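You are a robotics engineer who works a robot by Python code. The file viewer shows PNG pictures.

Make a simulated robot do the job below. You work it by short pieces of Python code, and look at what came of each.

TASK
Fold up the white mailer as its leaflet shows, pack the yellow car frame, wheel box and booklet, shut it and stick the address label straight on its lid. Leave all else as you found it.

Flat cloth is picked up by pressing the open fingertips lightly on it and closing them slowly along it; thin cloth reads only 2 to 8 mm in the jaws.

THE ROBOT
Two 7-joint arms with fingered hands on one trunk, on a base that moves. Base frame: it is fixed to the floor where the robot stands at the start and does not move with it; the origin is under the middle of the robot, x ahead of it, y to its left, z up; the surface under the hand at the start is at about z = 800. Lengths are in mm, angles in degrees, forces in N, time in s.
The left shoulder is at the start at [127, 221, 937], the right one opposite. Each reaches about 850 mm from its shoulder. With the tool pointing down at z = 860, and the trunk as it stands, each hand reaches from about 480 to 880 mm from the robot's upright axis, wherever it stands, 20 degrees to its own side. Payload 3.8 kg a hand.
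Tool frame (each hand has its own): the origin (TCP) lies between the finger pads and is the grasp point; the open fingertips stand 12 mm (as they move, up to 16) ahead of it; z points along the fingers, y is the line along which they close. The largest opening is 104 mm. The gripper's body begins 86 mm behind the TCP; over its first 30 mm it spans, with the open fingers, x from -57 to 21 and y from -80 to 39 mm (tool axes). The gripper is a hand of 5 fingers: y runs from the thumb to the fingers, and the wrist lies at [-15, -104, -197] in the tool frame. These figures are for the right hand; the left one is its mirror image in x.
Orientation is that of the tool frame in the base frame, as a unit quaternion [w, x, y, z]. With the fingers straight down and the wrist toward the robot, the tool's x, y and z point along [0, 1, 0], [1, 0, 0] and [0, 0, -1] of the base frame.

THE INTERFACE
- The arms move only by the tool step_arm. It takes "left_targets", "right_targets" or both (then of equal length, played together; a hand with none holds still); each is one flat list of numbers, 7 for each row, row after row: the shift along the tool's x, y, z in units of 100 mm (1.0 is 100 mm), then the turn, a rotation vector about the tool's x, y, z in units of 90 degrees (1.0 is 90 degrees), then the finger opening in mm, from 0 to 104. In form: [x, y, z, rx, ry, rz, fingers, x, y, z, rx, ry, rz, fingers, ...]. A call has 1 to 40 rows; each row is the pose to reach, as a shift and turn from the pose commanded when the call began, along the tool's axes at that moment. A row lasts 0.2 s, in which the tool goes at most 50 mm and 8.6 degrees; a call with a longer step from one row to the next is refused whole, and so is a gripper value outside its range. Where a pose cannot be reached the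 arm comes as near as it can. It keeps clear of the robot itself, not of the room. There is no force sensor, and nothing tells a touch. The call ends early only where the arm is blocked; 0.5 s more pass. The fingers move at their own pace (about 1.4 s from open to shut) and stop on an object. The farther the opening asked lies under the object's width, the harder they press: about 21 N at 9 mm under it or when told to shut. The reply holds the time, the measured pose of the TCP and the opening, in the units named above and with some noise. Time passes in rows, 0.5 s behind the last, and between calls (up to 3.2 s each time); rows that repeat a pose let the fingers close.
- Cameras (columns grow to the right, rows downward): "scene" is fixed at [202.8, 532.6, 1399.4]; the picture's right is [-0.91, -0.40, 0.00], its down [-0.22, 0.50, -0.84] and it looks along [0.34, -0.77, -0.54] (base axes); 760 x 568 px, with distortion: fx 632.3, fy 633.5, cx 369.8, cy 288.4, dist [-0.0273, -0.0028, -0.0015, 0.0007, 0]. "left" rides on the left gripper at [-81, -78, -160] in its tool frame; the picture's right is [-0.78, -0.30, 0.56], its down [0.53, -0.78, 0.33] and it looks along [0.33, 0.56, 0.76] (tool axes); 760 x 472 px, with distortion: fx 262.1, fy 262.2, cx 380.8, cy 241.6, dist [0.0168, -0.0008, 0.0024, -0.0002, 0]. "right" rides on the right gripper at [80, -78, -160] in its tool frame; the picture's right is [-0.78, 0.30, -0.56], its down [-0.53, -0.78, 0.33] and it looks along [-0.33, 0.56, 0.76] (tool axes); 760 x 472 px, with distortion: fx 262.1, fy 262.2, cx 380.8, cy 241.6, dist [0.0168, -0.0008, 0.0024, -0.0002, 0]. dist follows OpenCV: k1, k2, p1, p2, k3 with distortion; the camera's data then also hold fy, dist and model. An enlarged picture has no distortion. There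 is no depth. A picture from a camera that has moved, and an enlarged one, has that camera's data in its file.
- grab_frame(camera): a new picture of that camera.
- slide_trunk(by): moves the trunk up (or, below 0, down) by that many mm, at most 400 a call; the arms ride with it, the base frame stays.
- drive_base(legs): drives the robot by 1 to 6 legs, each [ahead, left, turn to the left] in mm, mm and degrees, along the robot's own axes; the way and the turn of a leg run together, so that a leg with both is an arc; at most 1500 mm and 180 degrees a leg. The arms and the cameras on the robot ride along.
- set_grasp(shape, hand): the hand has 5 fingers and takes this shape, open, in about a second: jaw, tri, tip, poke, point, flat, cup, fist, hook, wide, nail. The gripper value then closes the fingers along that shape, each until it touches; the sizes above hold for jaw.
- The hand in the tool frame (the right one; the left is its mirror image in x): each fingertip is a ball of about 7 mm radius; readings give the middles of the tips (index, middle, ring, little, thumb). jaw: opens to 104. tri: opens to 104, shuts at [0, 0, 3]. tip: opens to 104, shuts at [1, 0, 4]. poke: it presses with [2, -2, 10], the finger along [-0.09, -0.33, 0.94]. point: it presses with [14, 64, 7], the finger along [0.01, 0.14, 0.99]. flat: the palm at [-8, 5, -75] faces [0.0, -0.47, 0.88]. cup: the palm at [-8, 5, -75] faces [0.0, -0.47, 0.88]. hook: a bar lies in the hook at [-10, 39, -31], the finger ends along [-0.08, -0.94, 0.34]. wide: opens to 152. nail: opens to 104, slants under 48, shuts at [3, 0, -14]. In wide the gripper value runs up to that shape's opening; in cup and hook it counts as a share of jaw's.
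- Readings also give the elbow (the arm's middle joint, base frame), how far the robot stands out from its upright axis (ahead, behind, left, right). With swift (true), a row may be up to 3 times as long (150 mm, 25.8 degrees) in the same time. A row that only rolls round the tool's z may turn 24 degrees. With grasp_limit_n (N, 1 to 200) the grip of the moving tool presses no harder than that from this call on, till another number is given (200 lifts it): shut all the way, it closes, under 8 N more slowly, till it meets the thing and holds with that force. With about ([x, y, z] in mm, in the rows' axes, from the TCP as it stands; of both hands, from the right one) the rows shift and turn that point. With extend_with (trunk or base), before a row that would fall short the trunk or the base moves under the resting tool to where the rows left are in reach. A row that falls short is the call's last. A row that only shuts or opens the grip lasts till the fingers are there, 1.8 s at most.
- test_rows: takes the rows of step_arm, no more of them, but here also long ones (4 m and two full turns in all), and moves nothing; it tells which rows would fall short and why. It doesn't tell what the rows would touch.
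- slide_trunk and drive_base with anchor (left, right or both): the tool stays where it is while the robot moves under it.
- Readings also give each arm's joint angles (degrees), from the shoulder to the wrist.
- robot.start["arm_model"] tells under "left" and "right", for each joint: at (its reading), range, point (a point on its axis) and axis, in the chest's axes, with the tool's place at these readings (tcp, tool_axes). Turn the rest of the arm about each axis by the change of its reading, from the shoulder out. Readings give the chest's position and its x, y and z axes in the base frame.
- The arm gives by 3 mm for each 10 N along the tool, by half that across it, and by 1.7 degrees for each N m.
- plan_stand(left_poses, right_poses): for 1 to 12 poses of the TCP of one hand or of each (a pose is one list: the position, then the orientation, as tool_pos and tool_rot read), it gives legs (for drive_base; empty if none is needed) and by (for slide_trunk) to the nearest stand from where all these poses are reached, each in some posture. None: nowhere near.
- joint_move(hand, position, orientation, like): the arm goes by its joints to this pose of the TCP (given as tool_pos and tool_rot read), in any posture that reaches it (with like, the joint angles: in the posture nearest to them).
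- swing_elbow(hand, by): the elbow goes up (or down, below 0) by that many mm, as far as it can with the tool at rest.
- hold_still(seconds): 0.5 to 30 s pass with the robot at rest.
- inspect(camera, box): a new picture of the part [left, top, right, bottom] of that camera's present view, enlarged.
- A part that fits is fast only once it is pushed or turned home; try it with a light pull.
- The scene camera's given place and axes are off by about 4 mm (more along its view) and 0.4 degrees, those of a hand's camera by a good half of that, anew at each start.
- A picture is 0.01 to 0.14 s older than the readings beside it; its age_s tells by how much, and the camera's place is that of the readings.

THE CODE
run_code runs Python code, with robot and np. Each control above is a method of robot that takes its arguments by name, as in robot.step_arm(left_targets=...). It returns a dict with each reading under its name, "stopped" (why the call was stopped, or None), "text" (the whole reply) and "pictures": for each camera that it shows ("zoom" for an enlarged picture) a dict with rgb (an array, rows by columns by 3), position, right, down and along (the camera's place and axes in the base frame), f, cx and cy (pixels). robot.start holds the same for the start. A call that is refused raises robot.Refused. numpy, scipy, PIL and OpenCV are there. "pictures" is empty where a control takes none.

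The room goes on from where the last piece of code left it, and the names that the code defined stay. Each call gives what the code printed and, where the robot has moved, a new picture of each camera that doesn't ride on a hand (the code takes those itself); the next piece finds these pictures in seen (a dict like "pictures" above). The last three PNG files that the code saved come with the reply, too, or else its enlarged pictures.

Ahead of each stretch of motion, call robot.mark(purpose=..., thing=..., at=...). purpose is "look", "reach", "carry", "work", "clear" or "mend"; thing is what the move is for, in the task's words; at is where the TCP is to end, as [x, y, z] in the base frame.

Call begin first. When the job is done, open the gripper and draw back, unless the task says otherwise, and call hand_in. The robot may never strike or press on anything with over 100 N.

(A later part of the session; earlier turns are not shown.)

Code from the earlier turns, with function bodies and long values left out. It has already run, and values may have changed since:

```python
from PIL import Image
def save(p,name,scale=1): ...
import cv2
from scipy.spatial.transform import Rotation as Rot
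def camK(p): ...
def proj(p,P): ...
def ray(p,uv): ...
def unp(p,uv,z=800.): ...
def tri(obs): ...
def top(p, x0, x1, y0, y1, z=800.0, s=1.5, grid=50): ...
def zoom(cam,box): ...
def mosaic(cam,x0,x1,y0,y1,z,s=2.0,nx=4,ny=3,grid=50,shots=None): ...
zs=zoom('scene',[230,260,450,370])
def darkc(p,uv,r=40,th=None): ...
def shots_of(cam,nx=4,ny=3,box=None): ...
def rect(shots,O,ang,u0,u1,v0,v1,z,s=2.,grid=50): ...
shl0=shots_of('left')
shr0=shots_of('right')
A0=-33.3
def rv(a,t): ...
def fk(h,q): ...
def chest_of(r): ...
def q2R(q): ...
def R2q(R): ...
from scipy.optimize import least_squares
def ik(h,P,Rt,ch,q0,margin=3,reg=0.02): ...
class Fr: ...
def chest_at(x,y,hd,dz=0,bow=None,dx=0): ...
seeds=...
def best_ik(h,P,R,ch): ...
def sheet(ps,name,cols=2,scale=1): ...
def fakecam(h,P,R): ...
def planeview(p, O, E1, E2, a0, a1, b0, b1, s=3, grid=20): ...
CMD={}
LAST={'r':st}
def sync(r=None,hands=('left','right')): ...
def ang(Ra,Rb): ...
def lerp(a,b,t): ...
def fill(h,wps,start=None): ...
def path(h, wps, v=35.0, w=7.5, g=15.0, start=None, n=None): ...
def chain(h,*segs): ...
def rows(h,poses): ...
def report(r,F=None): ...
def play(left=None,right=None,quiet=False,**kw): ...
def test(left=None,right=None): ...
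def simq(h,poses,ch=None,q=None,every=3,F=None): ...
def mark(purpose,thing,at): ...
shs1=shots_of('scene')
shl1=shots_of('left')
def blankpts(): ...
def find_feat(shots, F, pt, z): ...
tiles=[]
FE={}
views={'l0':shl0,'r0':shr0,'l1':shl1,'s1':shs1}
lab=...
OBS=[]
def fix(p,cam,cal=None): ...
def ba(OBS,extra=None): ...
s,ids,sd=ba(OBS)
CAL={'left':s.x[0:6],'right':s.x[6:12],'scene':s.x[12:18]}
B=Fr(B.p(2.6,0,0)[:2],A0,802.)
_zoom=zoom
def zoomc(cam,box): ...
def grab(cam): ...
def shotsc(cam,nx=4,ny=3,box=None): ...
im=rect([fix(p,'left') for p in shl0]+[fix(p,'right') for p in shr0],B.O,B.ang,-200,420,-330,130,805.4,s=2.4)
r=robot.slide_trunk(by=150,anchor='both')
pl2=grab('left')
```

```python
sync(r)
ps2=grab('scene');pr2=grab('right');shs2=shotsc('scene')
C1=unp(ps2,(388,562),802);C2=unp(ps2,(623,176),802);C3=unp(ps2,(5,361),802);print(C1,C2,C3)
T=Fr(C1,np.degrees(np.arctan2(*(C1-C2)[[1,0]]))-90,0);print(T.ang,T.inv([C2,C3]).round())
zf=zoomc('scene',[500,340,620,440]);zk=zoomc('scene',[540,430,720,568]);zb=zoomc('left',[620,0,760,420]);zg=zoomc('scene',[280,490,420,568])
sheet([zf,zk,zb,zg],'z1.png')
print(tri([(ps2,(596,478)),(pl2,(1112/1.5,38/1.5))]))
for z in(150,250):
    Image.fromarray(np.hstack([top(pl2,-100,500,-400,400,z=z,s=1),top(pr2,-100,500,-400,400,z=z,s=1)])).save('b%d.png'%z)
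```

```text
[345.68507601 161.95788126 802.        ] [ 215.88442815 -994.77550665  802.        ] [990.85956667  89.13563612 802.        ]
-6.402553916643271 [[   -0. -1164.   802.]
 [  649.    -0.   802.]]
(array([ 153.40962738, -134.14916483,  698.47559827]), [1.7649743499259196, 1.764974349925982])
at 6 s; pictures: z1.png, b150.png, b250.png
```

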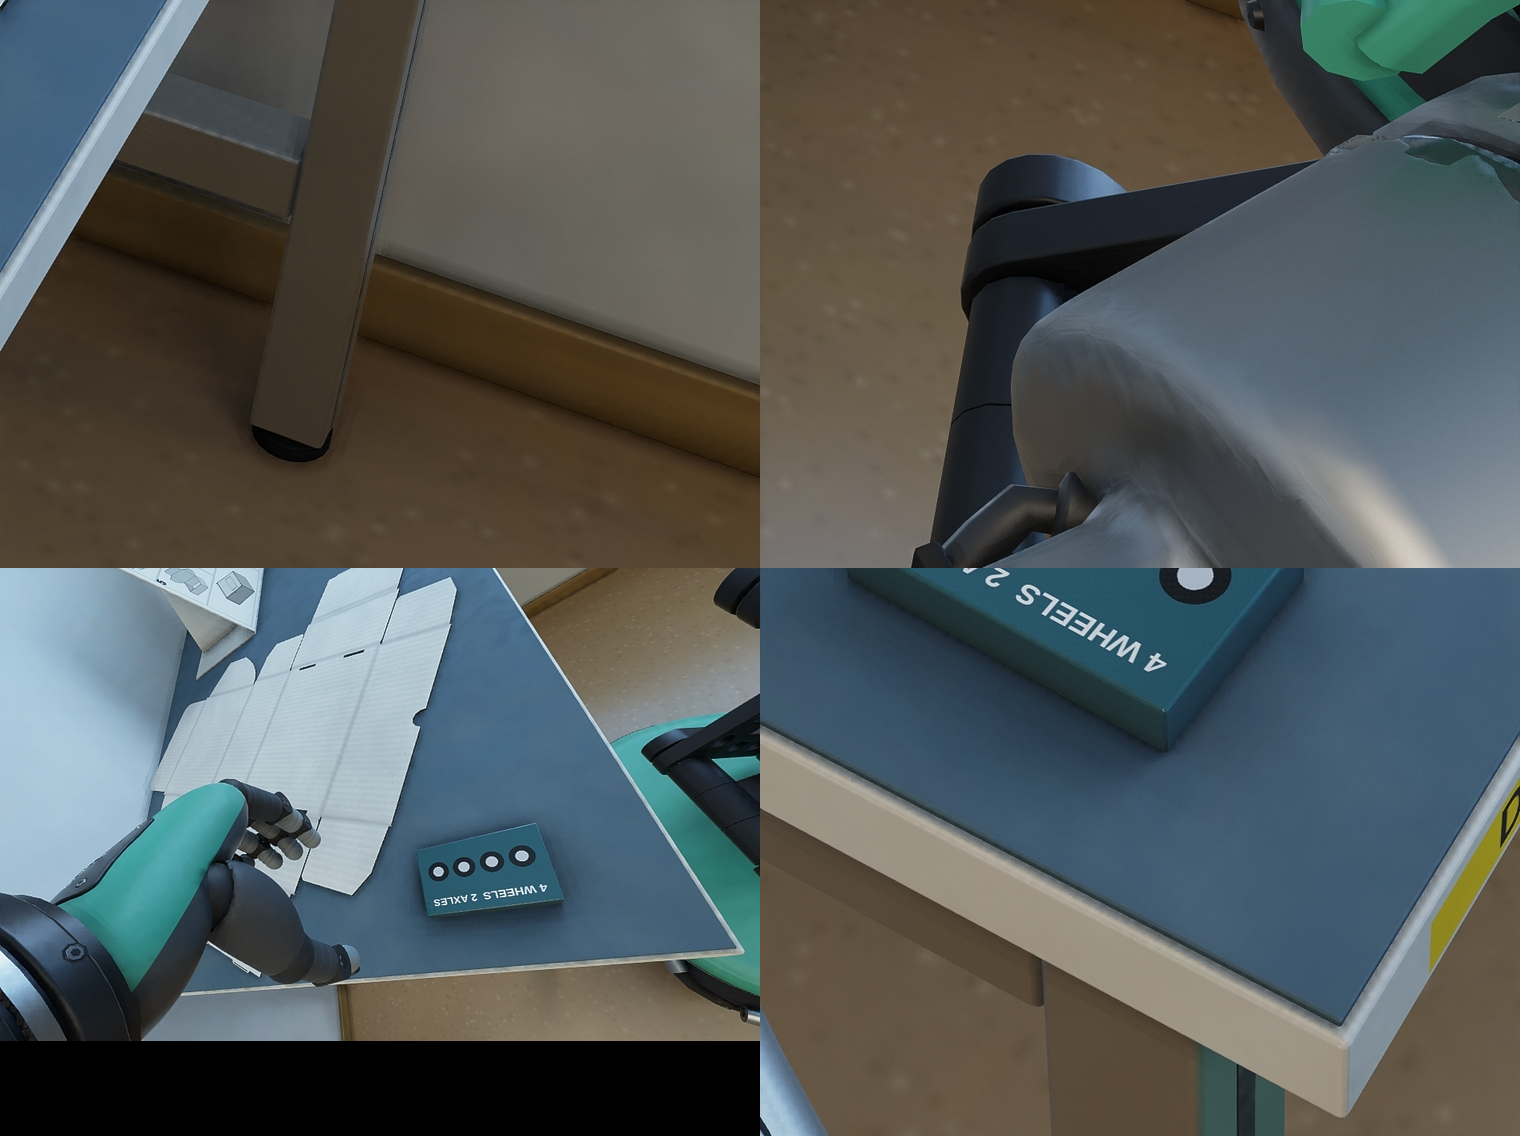

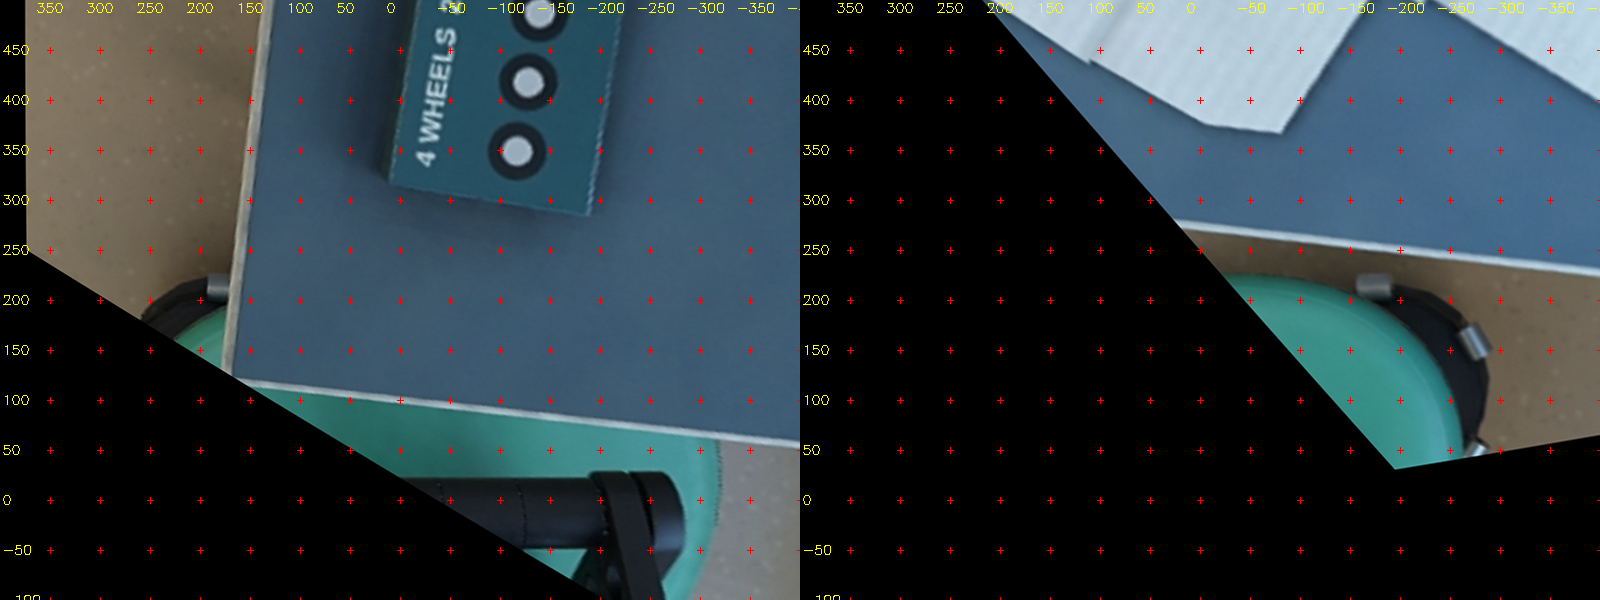

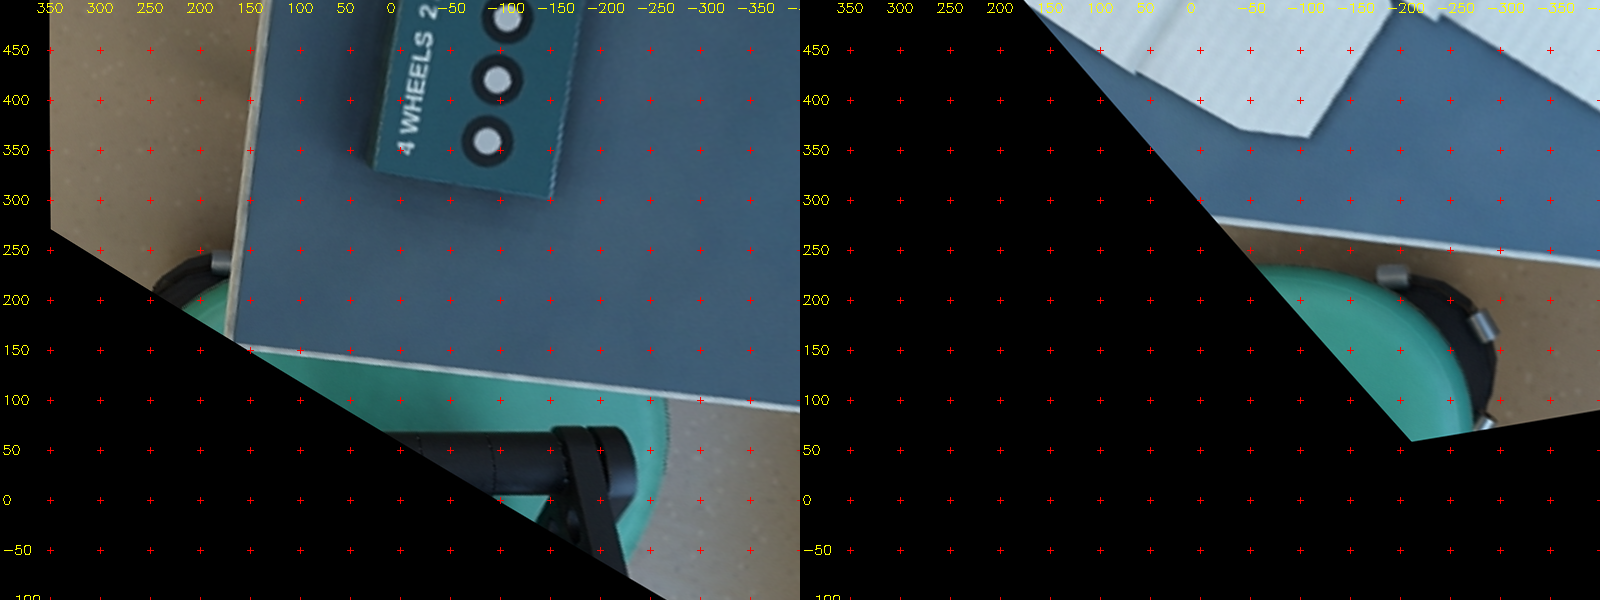

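```python
def chest_s(x,y,hd,s):
    t=s/150.;Rz=rv([0,0,1],np.radians(hd));c=np.array([x,y,0])+Rz@np.array([88-70*t,0,953+172*t]);return c,Rz@rv([0,1,0],np.radians(24.5-14.6*t))
def clear(x,y,hd):
    F=Fr((x,y),hd,0);m=1e9
    for a,b in((30,-72),(30,-30),(72,-72),(30,-50)):
        p=F.inv(T.p(a,b,0));dx=max(p[0]-130,0);dy=max(abs(p[1])-185,0);m=min(m,np.hypot(dx,dy)-108)
    kn=max(T.inv(F.p(165,s*140,0))[0] for s in(1,-1))
    return round(m),round(-kn)
def about(P,R,c,axis,deg):
    M=rv(axis,np.radians(deg));return c+M@(P-c),M@R
seeds['right']+=[np.array(s,float) for s in([60,40,0,70,80,-70,120],[60,40,0,70,-90,70,-60],[60,40,20,70,80,-70,-150])]
def tcp_for(P,R,tip): return np.asarray(P)-R@np.asarray(tip,float)
Rp=B.ori(-90,-60)
TT=[('right','plate0',tcp_for(B.p(140,-200,7),Rp,(-11,59,4)),Rp),('right','plate1',tcp_for(B.p(140,-105,7),Rp,(-11,59,4)),Rp)]
for a in(45,90,115):
    P,R=about(TT[1][2],Rp,B.p(79,0,2),B.R[:,1],-a);TT.append(('right','plate%d'%a,P,R))
for h,P,o in[('left',(0,40,10),(-90,0)),('left',(0,40,10),(-70,0,-25)),('left',(0,290,10),(-90,20)),('left',(0,290,10),(-65,20)),('left',(0,120,40),(-90,0)),('left',(0,110,180),(-80,0)),
 ('right',(0,-290,10),(90,20)),('right',(0,-290,10),(65,20)),('right',(0,-120,40),(90,0)),('right',(0,-110,180),(80,0)),('right',(-150,-60,10),(0,15)),('right',(-150,-60,10),(40,15)),('right',(-30,-70,70),(40,0))]:
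    TT.append((h,str(P)+str(o),B.p(P),B.ori(*o)))
for (su,sv,hd,s_) in ((-600,-30,-33,150),(-600,-30,-33,75),(-565,-110,-25,100)):
    p=B.p(su,sv,0); ch=chest_s(p[0],p[1],hd,s_); print('stand',p.round(),hd,s_,clear(p[0],p[1],hd))
    for h,n,P,R in TT:
        q,e,a,el=best_ik(h,P,R,ch); print('  ',h,n,q.round().astype(int).tolist(),round(e,1),round(a,1),B.inv(el).round())
```

```text
stand [ 51. 124. 802.] -33 150 (29, 79)
   right plate0 [89, 7, -42, 11, 65, -80, 91] 27.3 8.4 [-251. -267.  285.]
   right plate1 [90, 0, -48, 11, 69, -76, 98] 28.4 8.5 [-251. -226.  284.]
   right plate45 [53, 23, -36, 85, 41, -59, 112] 0.0 0.0 [-335. -349.  132.]
   right plate90 [17, 13, -19, 97, 28, -9, 77] 0.0 0.0 [-478. -308.   36.]
   right plate115 [24, 20, -36, 76, 29, 36, 75] 0.0 0.0 [-452. -334.   50.]
   left (0, 40, 10)(-90, 0) [76, 23, -65, 58, 97, -73, -65] 0.0 0.0 [-284.  283.  216.]
   left (0, 40, 10)(-70, 0, -25) [79, 11, -59, 30, 101, -83, -52] 0.0 0.0 [-266.  225.  228.]
   left (0, 290, 10)(-90, 20) [80, 28, -43, 11, 104, -99, -111] 6.8 2.2 [-287.  314.  245.]
   left (0, 290, 10)(-65, 20) [58, 51, -44, 58, 119, -69, -81] 0.0 0.0 [-381.  405.  198.]
   left (0, 120, 40)(-90, 0) [78, 32, -62, 60, 101, -79, -70] 0.0 0.0 [-298.  326.  230.]
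   left (0, 110, 180)(-80, 0) [89, 35, -61, 69, 101, -84, -48] 0.0 0.0 [-293.  340.  284.]
   right (0, -290, 10)(90, 20) [67, 21, -1, 31, 68, -104, -100] 0.0 0.0 [-296. -353.  192.]
   right (0, -290, 10)(65, 20) [43, 20, 9, 68, 67, -90, -73] 0.0 0.0 [-367. -353.  104.]
   right (0, -120, 40)(90, 0) [61, 8, -17, 62, 56, -98, -69] 0.0 0.0 [-299. -281.  155.]
   right (0, -110, 180)(80, 0) [71, 8, -17, 70, 58, -105, -48] 0.0 0.0 [-274. -283.  202.]
   right (-150, -60, 10)(0, 15) [26, 23, -51, 127, -15, -88, 55] 0.0 0.0 [-448. -345.   55.]
   right (-150, -60, 10)(40, 15) [46, 51, -61, 127, 28, -50, 35] 0.0 0.0 [-410. -460.  159.]
   right (-30, -70, 70)(40, 0) [56, 24, -41, 97, 46, -79, 6] 0.0 0.0 [-328. -352.  144.]
stand [ 51. 124. 802.] -33 75 (29, 79)
   right plate0 [105, 8, -45, 11, 68, -92, 93] 10.2 3.3 [-215. -270.  236.]
   right plate1 [105, 0, -50, 11, 72, -88, 101] 10.6 3.4 [-216. -226.  236.]
   right plate45 [65, 27, -33, 97, 43, -72, 119] 0.0 0.0 [-293. -366.   63.]
   right plate90 [70, 54, -77, 116, -36, -39, -169] 0.0 0.0 [-348. -469.  111.]
   right plate115 [21, 22, -26, 101, 31, 19, 69] 0.0 0.0 [-463. -346.  -48.]
   left (0, 40, 10)(-90, 0) [88, 31, -62, 75, 98, -79, -52] 0.0 0.0 [-257.  321.  151.]
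   left (0, 40, 10)(-70, 0, -25) [88, 26, -60, 60, 106, -84, -34] 0.0 0.0 [-247.  297.  148.]
   left (0, 290, 10)(-90, 20) [81, 46, -45, 47, 117, -99, -90] 0.0 0.0 [-307.  388.  147.]
   left (0, 290, 10)(-65, 20) [68, 64, -46, 76, 124, -67, -70] 0.0 0.0 [-385.  446.  148.]
   left (0, 120, 40)(-90, 0) [89, 39, -59, 76, 103, -85, -58] 0.0 0.0 [-277.  359.  165.]
   left (0, 110, 180)(-80, 0) [103, 37, -56, 74, 104, -92, -40] 0.0 0.0 [-263.  349.  225.]
   right (0, -290, 10)(90, 20) [65, 25, 1, 61, 78, -112, -79] 0.0 0.0 [-291. -374.   70.]
   right (0, -290, 10)(65, 20) [49, 25, 9, 85, 74, -96, -57] 0.0 0.0 [-346. -379.   18.]
   right (0, -120, 40)(90, 0) [70, 12, -19, 77, 64, -107, -55] 0.0 0.0 [-261. -301.   75.]
   right (0, -110, 180)(80, 0) [86, 11, -19, 75, 66, -112, -37] 0.0 0.0 [-228. -294.  150.]
   right (-150, -60, 10)(0, 15) [76, 35, -76, 139, 15, -105, 83] 0.0 0.0 [-286. -395.   99.]
   right (-150, -60, 10)(40, 15) [57, 52, -52, 140, 37, -64, 37] 0.0 0.0 [-367. -467.   85.]
   right (-30, -70, 70)(40, 0) [80, 34, -51, 106, -119, 82, -162] 0.0 0.0 [-271. -393.  127.]
stand [ 36.  38. 802.] -25 100 (34, 93)
   right plate0 [79, 10, -8, 48, 36, -107, 105] 0.0 0.0 [-178. -325.  156.]
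   right plate1 [83, 0, -9, 40, 32, -101, 110] 0.0 0.0 [-176. -273.  174.]
   right plate45 [54, 29, -34, 107, 33, -74, 131] 0.0 0.0 [-252. -417.   68.]
   right plate90 [64, 52, -82, 119, -40, -54, -169] 0.0 0.0 [-269. -504.  126.]
   right plate115 [9, 13, -23, 102, 29, 22, 59] 0.0 0.0 [-448. -372.  -32.]
   left (0, 40, 10)(-90, 0) [83, 29, -64, 72, 100, -80, -62] 0.0 0.0 [-284.  276.  171.]
   left (0, 40, 10)(-70, 0, -25) [84, 22, -61, 54, 106, -88, -43] 0.0 0.0 [-266.  244.  171.]
   left (0, 290, 10)(-90, 20) [92, 29, -55, 11, 112, -107, -111] 6.7 2.0 [-273.  276.  212.]
   left (0, 290, 10)(-65, 20) [70, 51, -44, 57, 119, -80, -80] 0.0 0.0 [-373.  357.  159.]
   left (0, 120, 40)(-90, 0) [86, 36, -60, 69, 104, -87, -68] 0.0 0.0 [-300.  305.  187.]
   left (0, 110, 180)(-80, 0) [98, 36, -57, 72, 105, -93, -49] 0.0 0.0 [-291.  305.  244.]
   right (0, -290, 10)(90, 20) [42, 27, 8, 85, 82, -106, -69] 0.0 0.0 [-291. -430.   40.]
   right (0, -290, 10)(65, 20) [25, 38, 8, 104, 83, -78, -48] 0.0 0.0 [-359. -488.   37.]
   right (0, -120, 40)(90, 0) [60, 23, -26, 91, 70, -97, -43] 0.0 0.0 [-227. -385.   82.]
   right (0, -110, 180)(80, 0) [77, 21, -27, 91, 73, -103, -23] 0.0 0.0 [-185. -373.  152.]
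   right (-150, -60, 10)(0, 15) [87, 26, -94, 134, -159, 112, -75] 0.0 0.0 [-181. -381.  171.]
   right (-150, -60, 10)(40, 15) [54, 46, -63, 141, -160, 73, -130] 3.6 0.6 [-276. -485.   94.]
   right (-30, -70, 70)(40, 0) [75, 36, -55, 113, 53, -82, 32] 0.0 0.0 [-209. -434.  145.]
at 6 s; pictures: none, as the robot has not moved
```

```python
Rp=B.ori(-105,-60)
TT[0]=('right','plate0',tcp_for(B.p(140,-200,7),Rp,(-11,59,4)),Rp);TT[1]=('right','plate1',tcp_for(B.p(140,-105,7),Rp,(-11,59,4)),Rp)
sel=[0,1,5,6,8,9,10,12,13,15,16]
for (su,sv,hd,s_) in ((-560,-110,-28,150),(-575,-80,-30,150),(-545,-140,-28,150)):
    p=B.p(su,sv,0); ch=chest_s(p[0],p[1],hd,s_); print('stand',p.round(),hd,s_,clear(p[0],p[1],hd))
    for i in sel:
        h,n,P,R=TT[i];q,e,a,el=best_ik(h,P,R,ch); print('  ',h,n,q.round().astype(int).tolist(),round(e,1),round(a,1),B.inv(el).round())
```

```text
stand [ 40.  35. 802.] -28 150 (23, 84)
   right plate0 [71, 4, -6, 42, 29, -94, 114] 0.0 0.0 [-212. -319.  202.]
   right plate1 [77, -5, -7, 31, 24, -87, 120] 0.0 0.0 [-208. -268.  230.]
   left (0, 40, 10)(-90, 0) [74, 31, -65, 67, 100, -76, -68] 0.0 0.0 [-292.  263.  213.]
   left (0, 40, 10)(-70, 0, -25) [76, 21, -61, 44, 104, -85, -52] 0.0 0.0 [-269.  220.  215.]
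   left (0, 290, 10)(-65, 20) [62, 48, -43, 46, 119, -79, -89] 0.0 0.0 [-363.  334.  204.]
   left (0, 120, 40)(-90, 0) [76, 37, -62, 65, 103, -83, -74] 0.0 0.0 [-307.  293.  229.]
   left (0, 110, 180)(-80, 0) [88, 41, -60, 73, 105, -87, -53] 0.0 0.0 [-304.  308.  281.]
   right (0, -290, 10)(65, 20) [25, 32, 0, 93, 80, -75, -57] 0.0 0.0 [-376. -470.   85.]
   right (0, -120, 40)(90, 0) [52, 12, -22, 80, 58, -95, -54] 0.0 0.0 [-265. -352.  121.]
   right (-150, -60, 10)(0, 15) [67, 25, -91, 125, 4, -104, 95] 0.0 0.0 [-244. -399.  163.]
   right (-150, -60, 10)(40, 15) [48, 44, -70, 132, 13, -62, 51] 0.0 0.0 [-316. -492.  142.]
stand [ 44.  68. 802.] -30 150 (20, 82)
   right plate0 [84, 2, 5, 19, 17, -87, 105] 0.0 0.0 [-217. -291.  263.]
   right plate1 [89, -2, -42, 11, 62, -76, 116] 3.4 1.0 [-218. -249.  284.]
   left (0, 40, 10)(-90, 0) [75, 28, -65, 64, 99, -75, -67] 0.0 0.0 [-288.  273.  214.]
   left (0, 40, 10)(-70, 0, -25) [77, 18, -61, 41, 103, -84, -51] 0.0 0.0 [-267.  227.  217.]
   left (0, 290, 10)(-65, 20) [60, 50, -44, 52, 119, -75, -86] 0.0 0.0 [-372.  363.  201.]
   left (0, 120, 40)(-90, 0) [77, 36, -62, 64, 102, -81, -72] 0.0 0.0 [-303.  308.  229.]
   left (0, 110, 180)(-80, 0) [88, 39, -60, 72, 103, -86, -51] 0.0 0.0 [-300.  322.  282.]
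   right (0, -290, 10)(65, 20) [31, 30, 0, 85, 80, -79, -62] 0.0 0.0 [-378. -437.   91.]
   right (0, -120, 40)(90, 0) [55, 10, -21, 74, 58, -97, -59] 0.0 0.0 [-280. -327.  131.]
   right (-150, -60, 10)(0, 15) [63, 30, -87, 126, 2, -100, 90] 0.0 0.0 [-284. -403.  155.]
   right (-150, -60, 10)(40, 15) [47, 47, -66, 131, 18, -57, 45] 0.0 0.0 [-353. -483.  148.]
stand [ 36.   1. 802.] -28 150 (23, 85)
   right plate0 [72, 14, -34, 50, 56, -88, 127] 0.0 0.0 [-199. -386.  203.]
   right plate1 [73, -8, -9, 38, 24, -89, 124] 0.0 0.0 [-202. -287.  213.]
   left (0, 40, 10)(-90, 0) [73, 36, -65, 71, 101, -76, -69] 0.0 0.0 [-294.  258.  214.]
   left (0, 40, 10)(-70, 0, -25) [74, 27, -62, 51, 106, -86, -51] 0.0 0.0 [-269.  219.  211.]
   left (0, 290, 10)(-65, 20) [63, 49, -43, 42, 119, -83, -93] 0.0 0.0 [-351.  309.  209.]
   left (0, 120, 40)(-90, 0) [75, 42, -61, 68, 105, -83, -76] 0.0 0.0 [-309.  283.  231.]
   left (0, 110, 180)(-80, 0) [87, 46, -59, 76, 106, -88, -55] 0.0 0.0 [-307.  296.  280.]
   right (0, -290, 10)(65, 20) [22, 32, -3, 99, 78, -71, -52] 0.0 0.0 [-372. -501.   81.]
   right (0, -120, 40)(90, 0) [54, 15, -32, 82, 64, -89, -48] 0.0 0.0 [-245. -395.  129.]
   right (-150, -60, 10)(0, 15) [84, 15, -105, 122, -161, 105, -68] 0.0 0.0 [-189. -379.  229.]
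   right (-150, -60, 10)(40, 15) [52, 38, -76, 130, 10, -66, 55] 0.0 0.0 [-282. -496.  138.]
at 6 s; pictures: none, as the robot has not moved
```

```python
print(clear(30,20,-27))
mark('reach','white mailer',[543,-140,900])
r=robot.drive_base(legs=[[23,26,-27]],anchor='right');LAST['r']=r;sync(r);print(r['text']);report(r)
pl3=grab('left');pr3=grab('right');sheet([pl3,pr3],'z1.png')
```

```text
(33, 94)
time: 10.6
left_tool_pos: [544.5, -137.0, 899.9]
left_tool_rot: [0.001, 0.99, -0.143, 0.001]
left_opening: 70.8
left_shape: jaw
left_fingertips: [[-5.7, 42.1, 3.7], [10.6, 42.2, 4.0], [27.2, 42.1, 0.2], [42.0, 45.3, -12.9], [0.0, -42.9, 2.7]]
left_joint angles: [81.5, 45.0, -69.3, 93.8, 98.9, -67.6, -37.1]
left_elbow: [461.1, 258.6, 1058.5]
right_tool_pos: [400.5, -443.4, 1034.3]
right_tool_rot: [-0.002, 0.706, 0.708, -0.001]
right_opening: 103.7
right_shape: jaw
right_fingertips: [[5.9, 57.8, 3.1], [-10.9, 58.8, 3.6], [-28.1, 58.9, 0.1], [-43.1, 56.5, -19.7], [-0.3, -59.2, 1.6]]
right_joint angles: [63.9, 50.7, -23.4, 106.7, 68.9, -93.8, 8.0]
right_elbow: [39.5, -475.8, 1025.1]
trunk travel left (down, up): [-200.0, 257.0]
robot x, y, heading: [28.7, 20.1, -26.5]
stands out: [620.0, 359.0, 484.0, 519.0]
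chest position: [48.5, 9.1, 1125.2]
chest axes: [[0.8805, -0.4413, -0.1731], [0.4481, 0.894, -0.0001], [0.1547, -0.0775, 0.9849]]
left uvw [-44.2  23.3  97.9] err [0. 0. 0.] ang 0.0 open 70.8 q [82, 45, -69, 94, 99, -68, -37] elb [-331.  308.  256.]
right uvw [   3.7 -311.9  232.3] err [0. 0. 0.] ang 0.0 open 103.7 q [64, 51, -23, 107, 69, -94, 8] elb [-280. -537.  223.]
at 11 s; pictures: scene, z1.png
```

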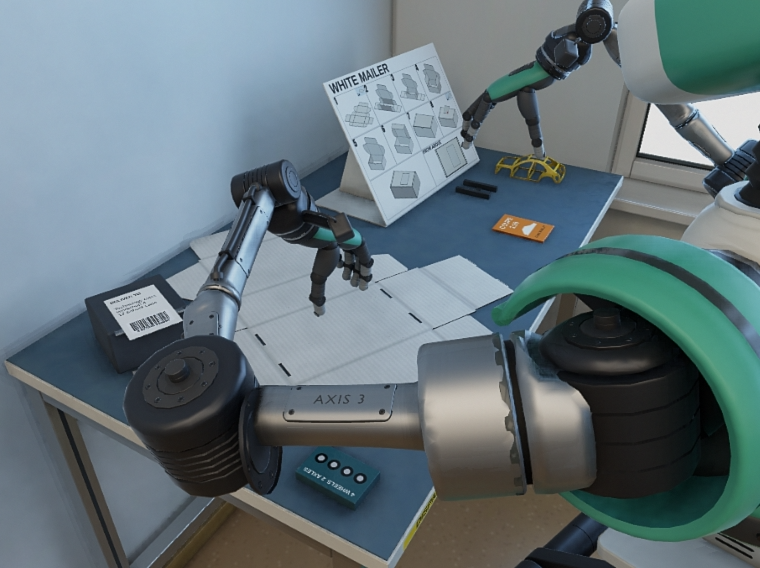

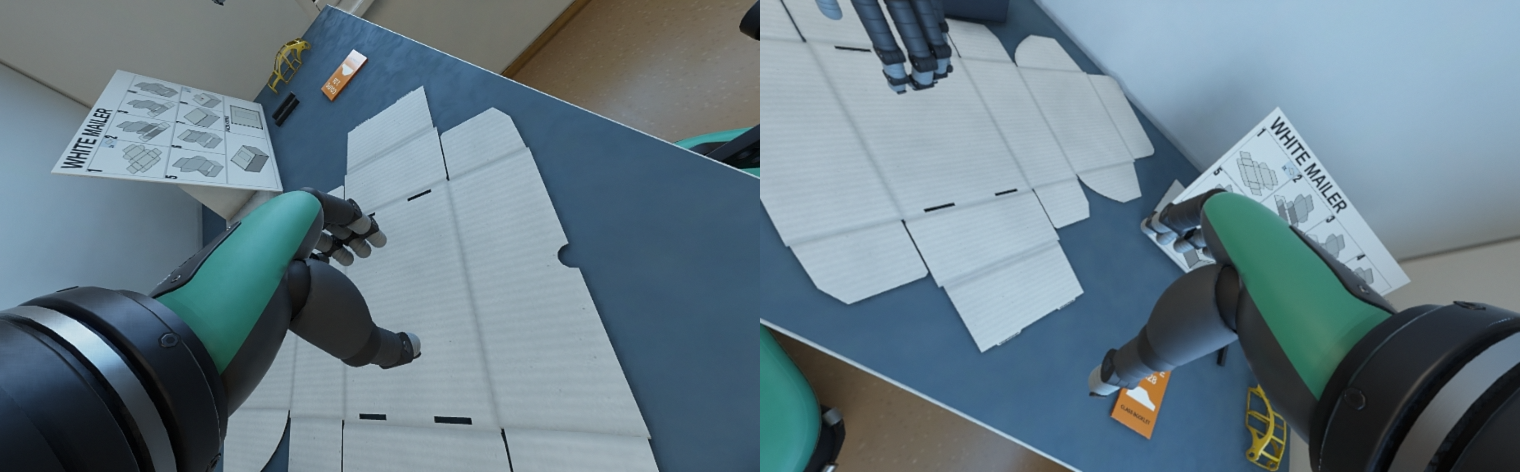

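```python
def H_(p,a,deg):
    M=np.eye(4);R=rv(a,np.radians(deg));p=np.array(p,float);M[:3,:3]=R;M[:3,3]=p-R@p;return M
WM=1.5
def panels(A):
    g=lambda k:A.get(k,0.);o={}
    def put(n,M,pts): P=np.array([[u,v,WM,1] for u,v in pts],float);o[n]=(P@M.T)[:,:3]
    I=np.eye(4);put('base',I,[(-79,-124),(79,-124),(79,124),(-79,124)])
    MF=H_((-79,0,WM),(0,1,0),g('F'));put('F',MF,[(-79,-120.5),(-167,-120.5),(-167,120.5),(-79,120.5)])
    MK=H_((79,0,WM),(0,1,0),-g('K'));put('K',MK,[(79,-120.5),(167,-120.5),(167,120.5),(79,120.5)])
    MD=MK@H_((167,0,WM),(0,1,0),-g('D'));put('D',MD,[(167,-113),(322,-113),(322,113),(167,113)])
    MT=MD@H_((322,0,WM),(0,1,0),-g('T'));put('T',MT,[(322,-107.5),(383,-107.5),(397,-101),(403,-87),(403,87),(397,101),(383,107.5),(322,107.5)])
    for s,n in((1,'L'),(-1,'R')):
        ear=[(82.5,120.5),(165,120.5),(162,170),(149.5,194.5),(86,194.5),(82.5,191)]
        put('F'+n,MF@H_((0,s*120.5,WM),(1,0,0),s*g('F'+n)),[(-u,s*v) for u,v in ear])
        put('K'+n,MK@H_((0,s*120.5,WM),(1,0,0),s*g('K'+n)),[(u,s*v) for u,v in ear])
        put('W'+n,MD@H_((0,s*113,WM),(1,0,0),s*g('W'+n)),[(u,s*v) for u,v in[(170,113),(315,113),(288,191),(235,191),(204,170),(185,150),(174,131)]])
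        MS=H_((0,s*124,WM),(1,0,0),s*g('S'+n));put('S'+n,MS,[(-80.5,s*124),(80.5,s*124),(80.5,s*212),(-80.5,s*212)])
        MP=MS@H_((0,s*212,WM),(1,0,0),s*g('P'+n));put('P'+n,MP,[(-76,s*212),(76,s*212),(76,s*220),(-76,s*220)])
        MI=MP@H_((0,s*220,WM),(1,0,0),s*g('I'+n));put('I'+n,MI,[(-76,s*220),(76,s*220),(73.5,s*304),(-73.5,s*304)])
    return o
def draw(p,A,F=None,scale=1,only=None,col=(255,0,0)):
    F=F or B;im=cv2.resize(p['rgb'],None,fx=scale,fy=scale,interpolation=cv2.INTER_CUBIC) if scale!=1 else p['rgb'].copy()
    for n,P in panels(A).items():
        if only and n not in only: continue
        for a,b in zip(P,np.roll(P,-1,0)):
            uv=proj(p,F.p(np.linspace(a,b,8)))
            if (uv>-3000).all() and (uv<4000).all(): cv2.polylines(im,[(((uv+.5)*scale-.5)*16).astype(np.int32)],False,col,1,cv2.LINE_AA,4)
    return im
def jawtips(g):
    o=np.array([[6,59,3],[-11,59,4],[-28,60,0],[-43,57,-19],[0,-60,2]],float);s=np.array([[6,7,4],[-11,7,4],[-27,8,0],[-42,10,-12],[0,-8,3]],float)
    return s+(o-s)*g/104.
def handballs(h,g,tips=None):
    t=jawtips(g) if tips is None else np.array(tips,float)*([-1,1,1] if h=='left' else 1)
    caps=[]
    for i,(x,bulge) in enumerate(((10,4),(-11,16),(-30,12),(-48,5))):
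        m=np.array([x,31,-80.]);mid=(m+t[i])/2+[0,bulge+(59-t[i][1])*.25,0];caps+=[('f%d'%i,m,mid,9),('f%d'%i,mid,t[i],7.5)]
    tb=np.array([5,-27,-95.]);tm=np.array([3,-40+(t[4][1]+60)*.25,-48.]);caps+=[('th',tb,tm,14),('th',tm,t[4],8)]
    for x in(8,-17,-43): caps.append(('palm',np.array([x,28,-84.]),np.array([-15+(x+17)*.6,-48,-120.]),14))
    caps+=[('wrist',np.array([-15,-60,-138.]),np.array([-15,-104,-197.]),32),('wrist',np.array([-15,-104,-197.]),np.array([-15,-104,-197.01]),52),('cam',np.array([20,-72,-155.]),np.array([80,-78,-160.]),8),('cam',np.array([80,-78,-160.]),np.array([84,-84,-168.]),20)]
    P=[];Rr=[];N=[]
    for n,a,b,r_ in caps:
        k=max(2,int(np.linalg.norm(b-a)/6)+1);P+=list(np.linspace(a,b,k));Rr+=[r_]*k;N+=[n]*k
    P=np.array(P)
    if h=='left': P=P*[-1,1,1]
    return P,np.array(Rr),np.array(N)
def pdist(X,P):
    n=np.cross(P[1]-P[0],P[2]-P[1]);n/=np.linalg.norm(n);d=(X-P[0])@n;Y=X-np.outer(d,n)
    ins=np.ones(len(X),bool);e=np.full(len(X),1e9)
    for a,b in zip(P,np.roll(P,-1,0)):
        ins&=(np.cross(b-a,Y-a)@n)>=-1e-9
        t=np.clip(((X-a)@(b-a))/((b-a)@(b-a)),0,1);e=np.minimum(e,np.linalg.norm(X-a-np.outer(t,b-a),axis=1))
    return np.where(ins,np.abs(d),e)-1.5
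def hand_pts(h,pose,F=None,tips=None):
    P,Rr,N=handballs(h,pose[2],tips);return (F or B).inv(pose[0]+P@pose[1].T),Rr,N
def gaps(h,pose,A,lim=12,F=None,tips=None):
    X,Rr,N=hand_pts(h,pose,F,tips);o={}
    for n,P in list(panels(A).items())+[('table',None)]:
        d=(X[:,2] if P is None else pdist(X,P))-Rr
        for part in set(N):
            m=d[N==part].min()
            if m<lim:o[part+'-'+n]=round(float(m))
    return o
def hh(pl_,pr_):
    a,ra,na=hand_pts('left',pl_);b,rb,nb=hand_pts('right',pr_);D=np.linalg.norm(a[:,None]-b[None],axis=2)-ra[:,None]-rb[None]
    i,j=np.unravel_index(D.argmin(),D.shape);return round(float(D.min())),na[i],nb[j]
Rhold=B.ori(-90,3,28)
hold=(B.p(-3,15,3+7+3.5),Rhold,70.)
for K in(90,110,120,130):print(K,gaps('left',hold,{'K':K}))
pL=path('left',[(hold[0]+[0,0,12],Rhold,70)],v=25,w=5)
Rn=B.ori(-100,-20)
pR=path('right',[(B.p(120,-215,75),Rn,40)],v=30,w=7)
print(len(pL),len(pR));test(left=pL,right=pR);simq('right',pR);simq('left',pL)
print([hh(pL[min(i,len(pL)-1)],pR[i]) for i in range(0,len(pR),3)])
sheet([draw(pl3,{}),draw(pr3,{})],'z1.png')
```

```text
90 {'f1-base': 7, 'f0-base': -1, 'th-base': -2, 'f1-table': 10, 'f0-table': 2, 'th-table': 1}
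110 {'f1-base': 7, 'f0-base': -1, 'th-base': -2, 'f1-table': 10, 'f0-table': 2, 'th-table': 1}
120 {'f1-base': 7, 'f0-base': -1, 'th-base': -2, 'f3-K': 9, 'wrist-D': -5, 'palm-D': 3, 'f3-D': 3, 'wrist-T': -3, 'wrist-WL': -6, 'f1-table': 10, 'f0-table': 2, 'th-table': 1}
130 {'f1-base': 7, 'f0-base': -1, 'th-base': -2, 'f2-K': 9, 'f3-K': -6, 'wrist-D': -37, 'f2-D': -2, 'palm-D': -15, 'f3-D': -10, 'wrist-T': -32, 'wrist-WL': -38, 'f1-table': 10, 'f0-table': 2, 'th-table': 1}
7 20
every row is in reach
left fingertips at the last pose, as now bent (base frame): [[547.0, -200.0, 824.0], [560.0, -208.0, 832.0], [570.0, -214.0, 843.0], [575.0, -220.0, 862.0], [598.0, -132.0, 823.0]]
right fingertips at the last pose, as now bent (base frame): [[518.0, -469.0, 855.0], [505.0, -458.0, 854.0], [492.0, -447.0, 858.0], [478.0, -440.0, 876.0], [589.0, -385.0, 896.0]]
0 [64, 50, -25, 107, 65, -94, 15] 0.0 0.0 [-275. -535.  221.]
3 [65, 45, -30, 106, 53, -97, 35] 0.0 0.0 [-261. -515.  213.]
6 [67, 39, -35, 102, 42, -103, 54] 0.0 0.0 [-245. -487.  206.]
9 [68, 32, -38, 94, 34, -109, 71] 0.0 0.0 [-228. -453.  202.]
12 [73, 26, -44, 83, 33, -112, 89] 0.0 0.0 [-213. -424.  213.]
15 [80, 21, -52, 68, 38, -112, 109] 0.0 0.0 [-197. -394.  236.]
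18 [83, 11, -52, 47, 38, -111, 122] 0.0 0.0 [-188. -342.  252.]
19 [86, 7, -51, 37, 38, -109, 125] 0.0 0.0 [-187. -320.  263.]
0 [80, 46, -69, 95, 97, -65, -41] 0.0 0.0 [-336.  311.  250.]
3 [75, 47, -70, 96, 93, -55, -54] 0.0 0.0 [-345.  313.  233.]
6 [70, 47, -70, 96, 91, -46, -69] 0.0 0.0 [-355.  313.  215.]
[(257, np.str_('f1'), np.str_('f0')), (260, np.str_('f2'), np.str_('f0')), (237, np.str_('f2'), np.str_('th')), (204, np.str_('f2'), np.str_('th')), (182, np.str_('f2'), np.str_('th')), (173, np.str_('f2'), np.str_('th')), (175, np.str_('f3'), np.str_('th'))]
at 11 s; pictures: scene, z1.png
```

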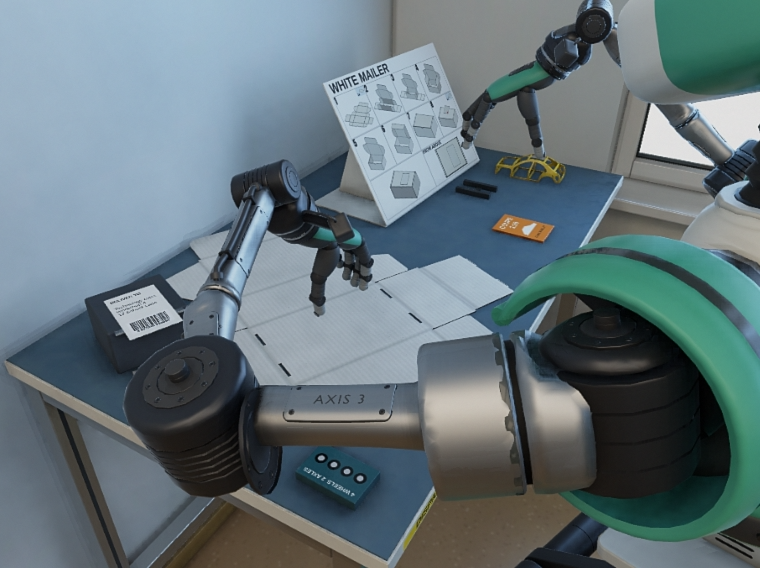

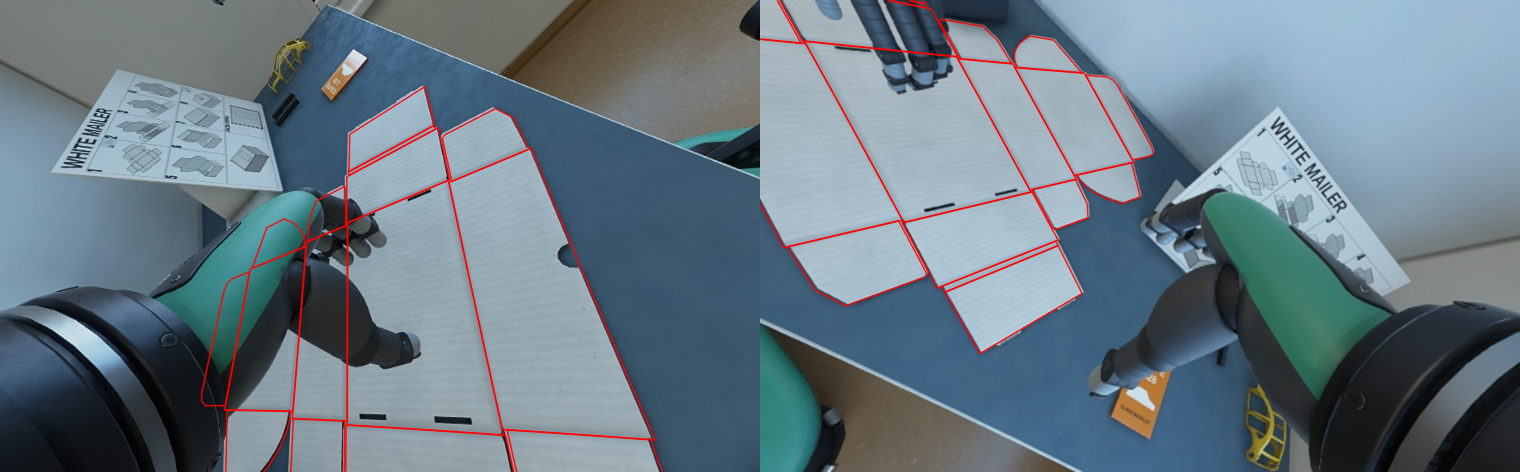

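```python
mark('reach','white mailer',B.p(120,-215,75))
r=robot.set_grasp(shape='nail',hand='right');LAST['r']=r;print(r['right_fingertips'],r['right_opening'])
hold=(B.p(-42,15,3+7+3.5),Rhold,70.)
pR=path('right',[(B.p(115,-215,70),B.ori(-100,-25),40)],v=30,w=7.5)
pL=path('left',[(hold[0]+[0,0,10],Rhold,70)],n=len(pR))
r=play(left=pL,right=pR);print(r['right_fingertips'],r['left_fingertips'])
pl4=grab('left');pr4=grab('right');sheet([pl4,pr4],'z1.png')
def tipsW(r,h): return np.array(r[h+'_tool_pos'])+np.array(r[h+'_fingertips'])@q2R(r[h+'_tool_rot']).T
def zoomat(cam,P,half,p=None):
    p=p or grab(cam);uv=proj(p,P);hw=half*p['f']/((np.asarray(P)-p['position'])@p['along']);H=568 if cam=='scene' else 472
    hh_=hw*H/760;u=np.clip(uv[0],hw,760-hw);v=np.clip(uv[1],hh_,H-hh_)
    return zoomc(cam,[max(0,u-hw),max(0,v-hh_),min(760,u+hw),min(H,v+hh_)])
Pc=CMD['right'][0]
sheet([zoomat('right',Pc,55),zoomat('left',Pc,90),zoomat('scene',Pc,110)],'z2.png')
```

```text
[[1.4, 58.1, 3.2], [-9.6, -3.8, -45.8], [-24.9, -7.3, -51.9], [-36.0, -8.7, -55.1], [-0.3, -59.2, 1.6]] 102.8
left uvw [-41.2  13.6  23.8] err [ 0.8 -1.4  0.3] ang 0.1 open 70.8 q [67, 52, -70, 105, 88, -44, -64] elb [-379.  333.  216.]
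right uvw [ 114.7 -213.6   71.2] err [-0.3  1.4  1.2] ang 0.3 open 40.9 q [80, 9, -41, 45, 32, -111, 125] elb [-193. -332.  239.]
[[0.6, 26.5, -14.3], [-9.2, -4.5, -47.1], [-24.7, -6.3, -55.3], [-36.7, -7.4, -62.1], [0.9, -28.7, -15.0]] [[-5.7, 42.1, 3.7], [10.6, 42.2, 4.0], [27.2, 42.1, 0.2], [42.0, 45.3, -12.9], [0.0, -42.9, 2.7]]
at 16 s; pictures: scene, z1.png, z2.png
```

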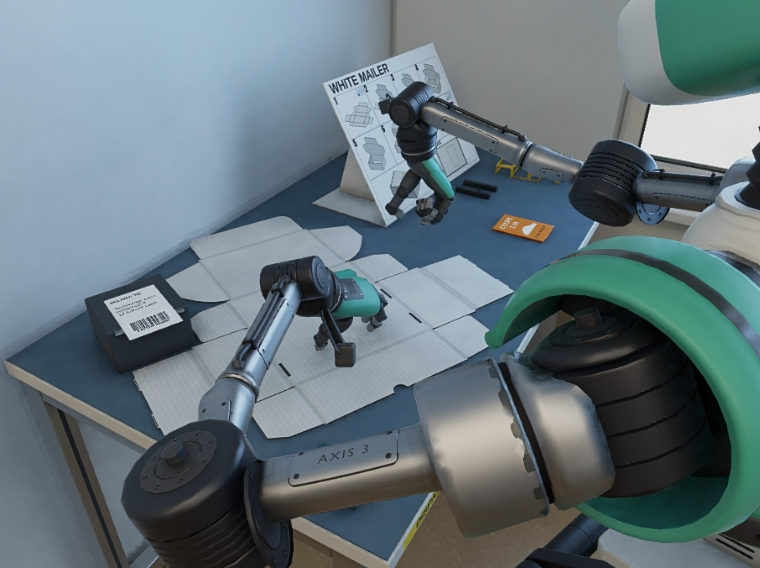

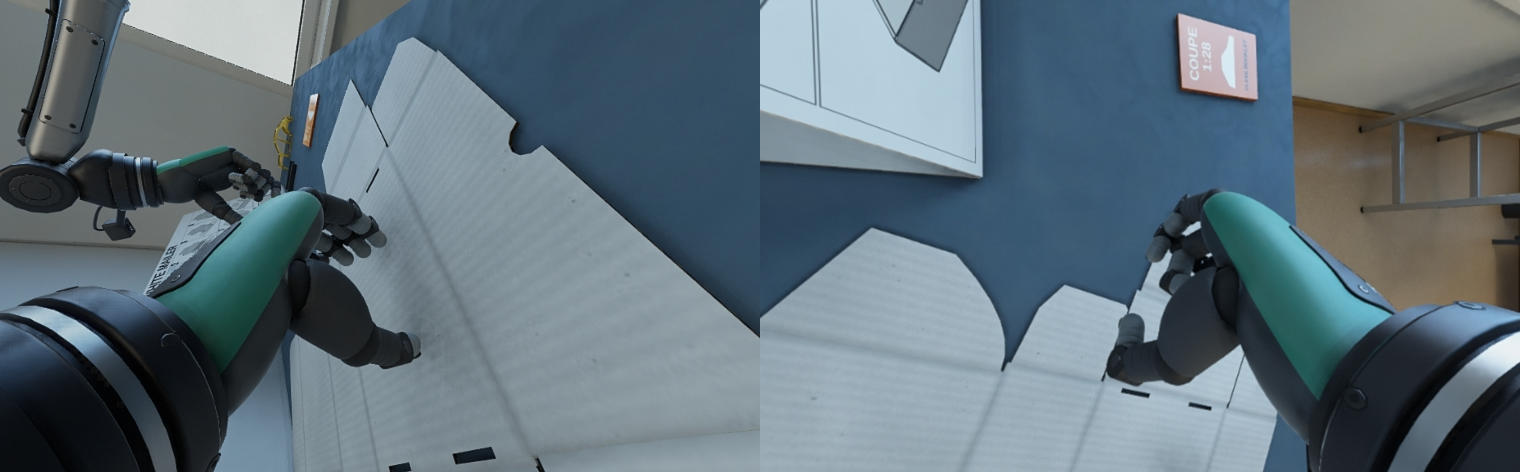

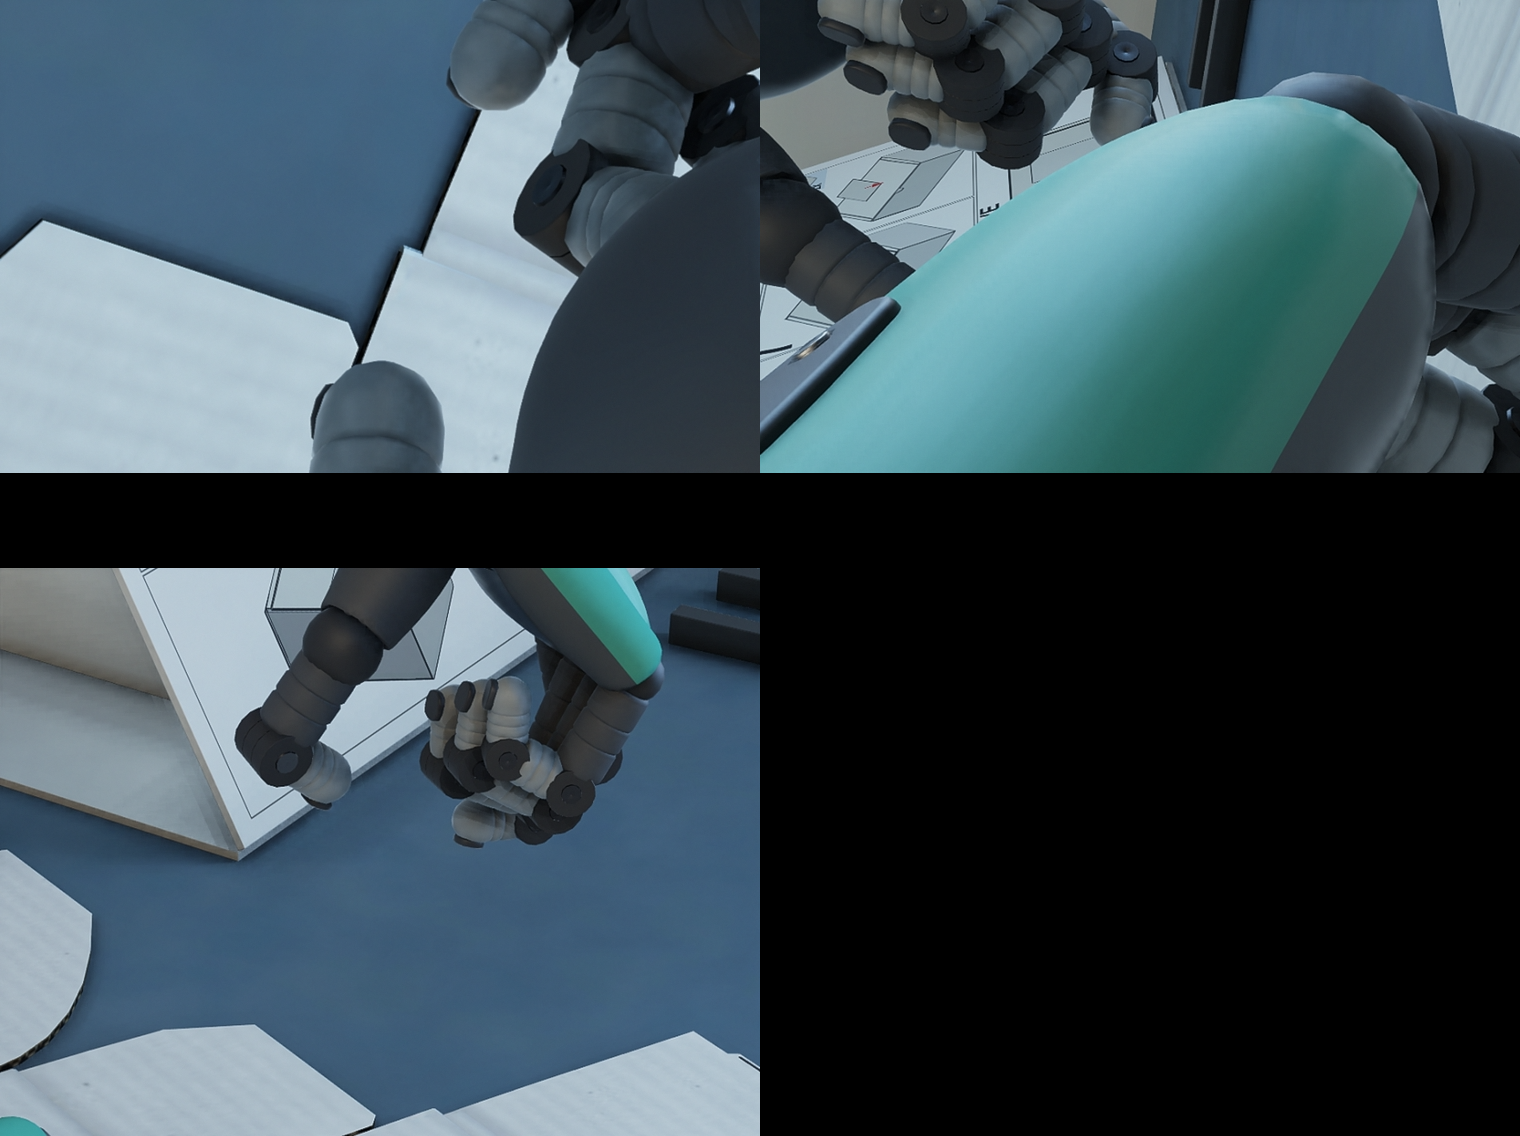

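```python
r=LAST['r'];Rt=q2R(r['right_tool_rot']);t=np.array(r['right_tool_pos']);tw=tipsW(r,'right')
za=zoomat('scene',tw[0]*.5+tw[4]*.5,60);zb=zoomat('right',tw[0]*.5+tw[4]*.5,70);zc=zoomat('left',tw[0],50)
im1=planeview(za,t+Rt[:,0]*0.6,Rt[:,1],Rt[:,2],-60,70,-80,10,s=6,grid=10)
im2=planeview(zb,t+Rt[:,0]*0.6,Rt[:,1],Rt[:,2],-60,70,-80,10,s=6,grid=10)
sheet([im1,im2,zb,zc],'z1.png')
print(np.array(za['position']-t)@Rt)
sheet([zoomat('left',B.p(-167,0,0),30),zoomat('left',B.p(-160,-170,0),60),zoomat('right',B.p(155,-185,0),40),zoomat('scene',B.p(-40,304,0),70)],'z2.png')
```

```text
[-902.15863247 -634.78077187 -288.86214418]
at 16 s; pictures: z1.png, z2.png
```

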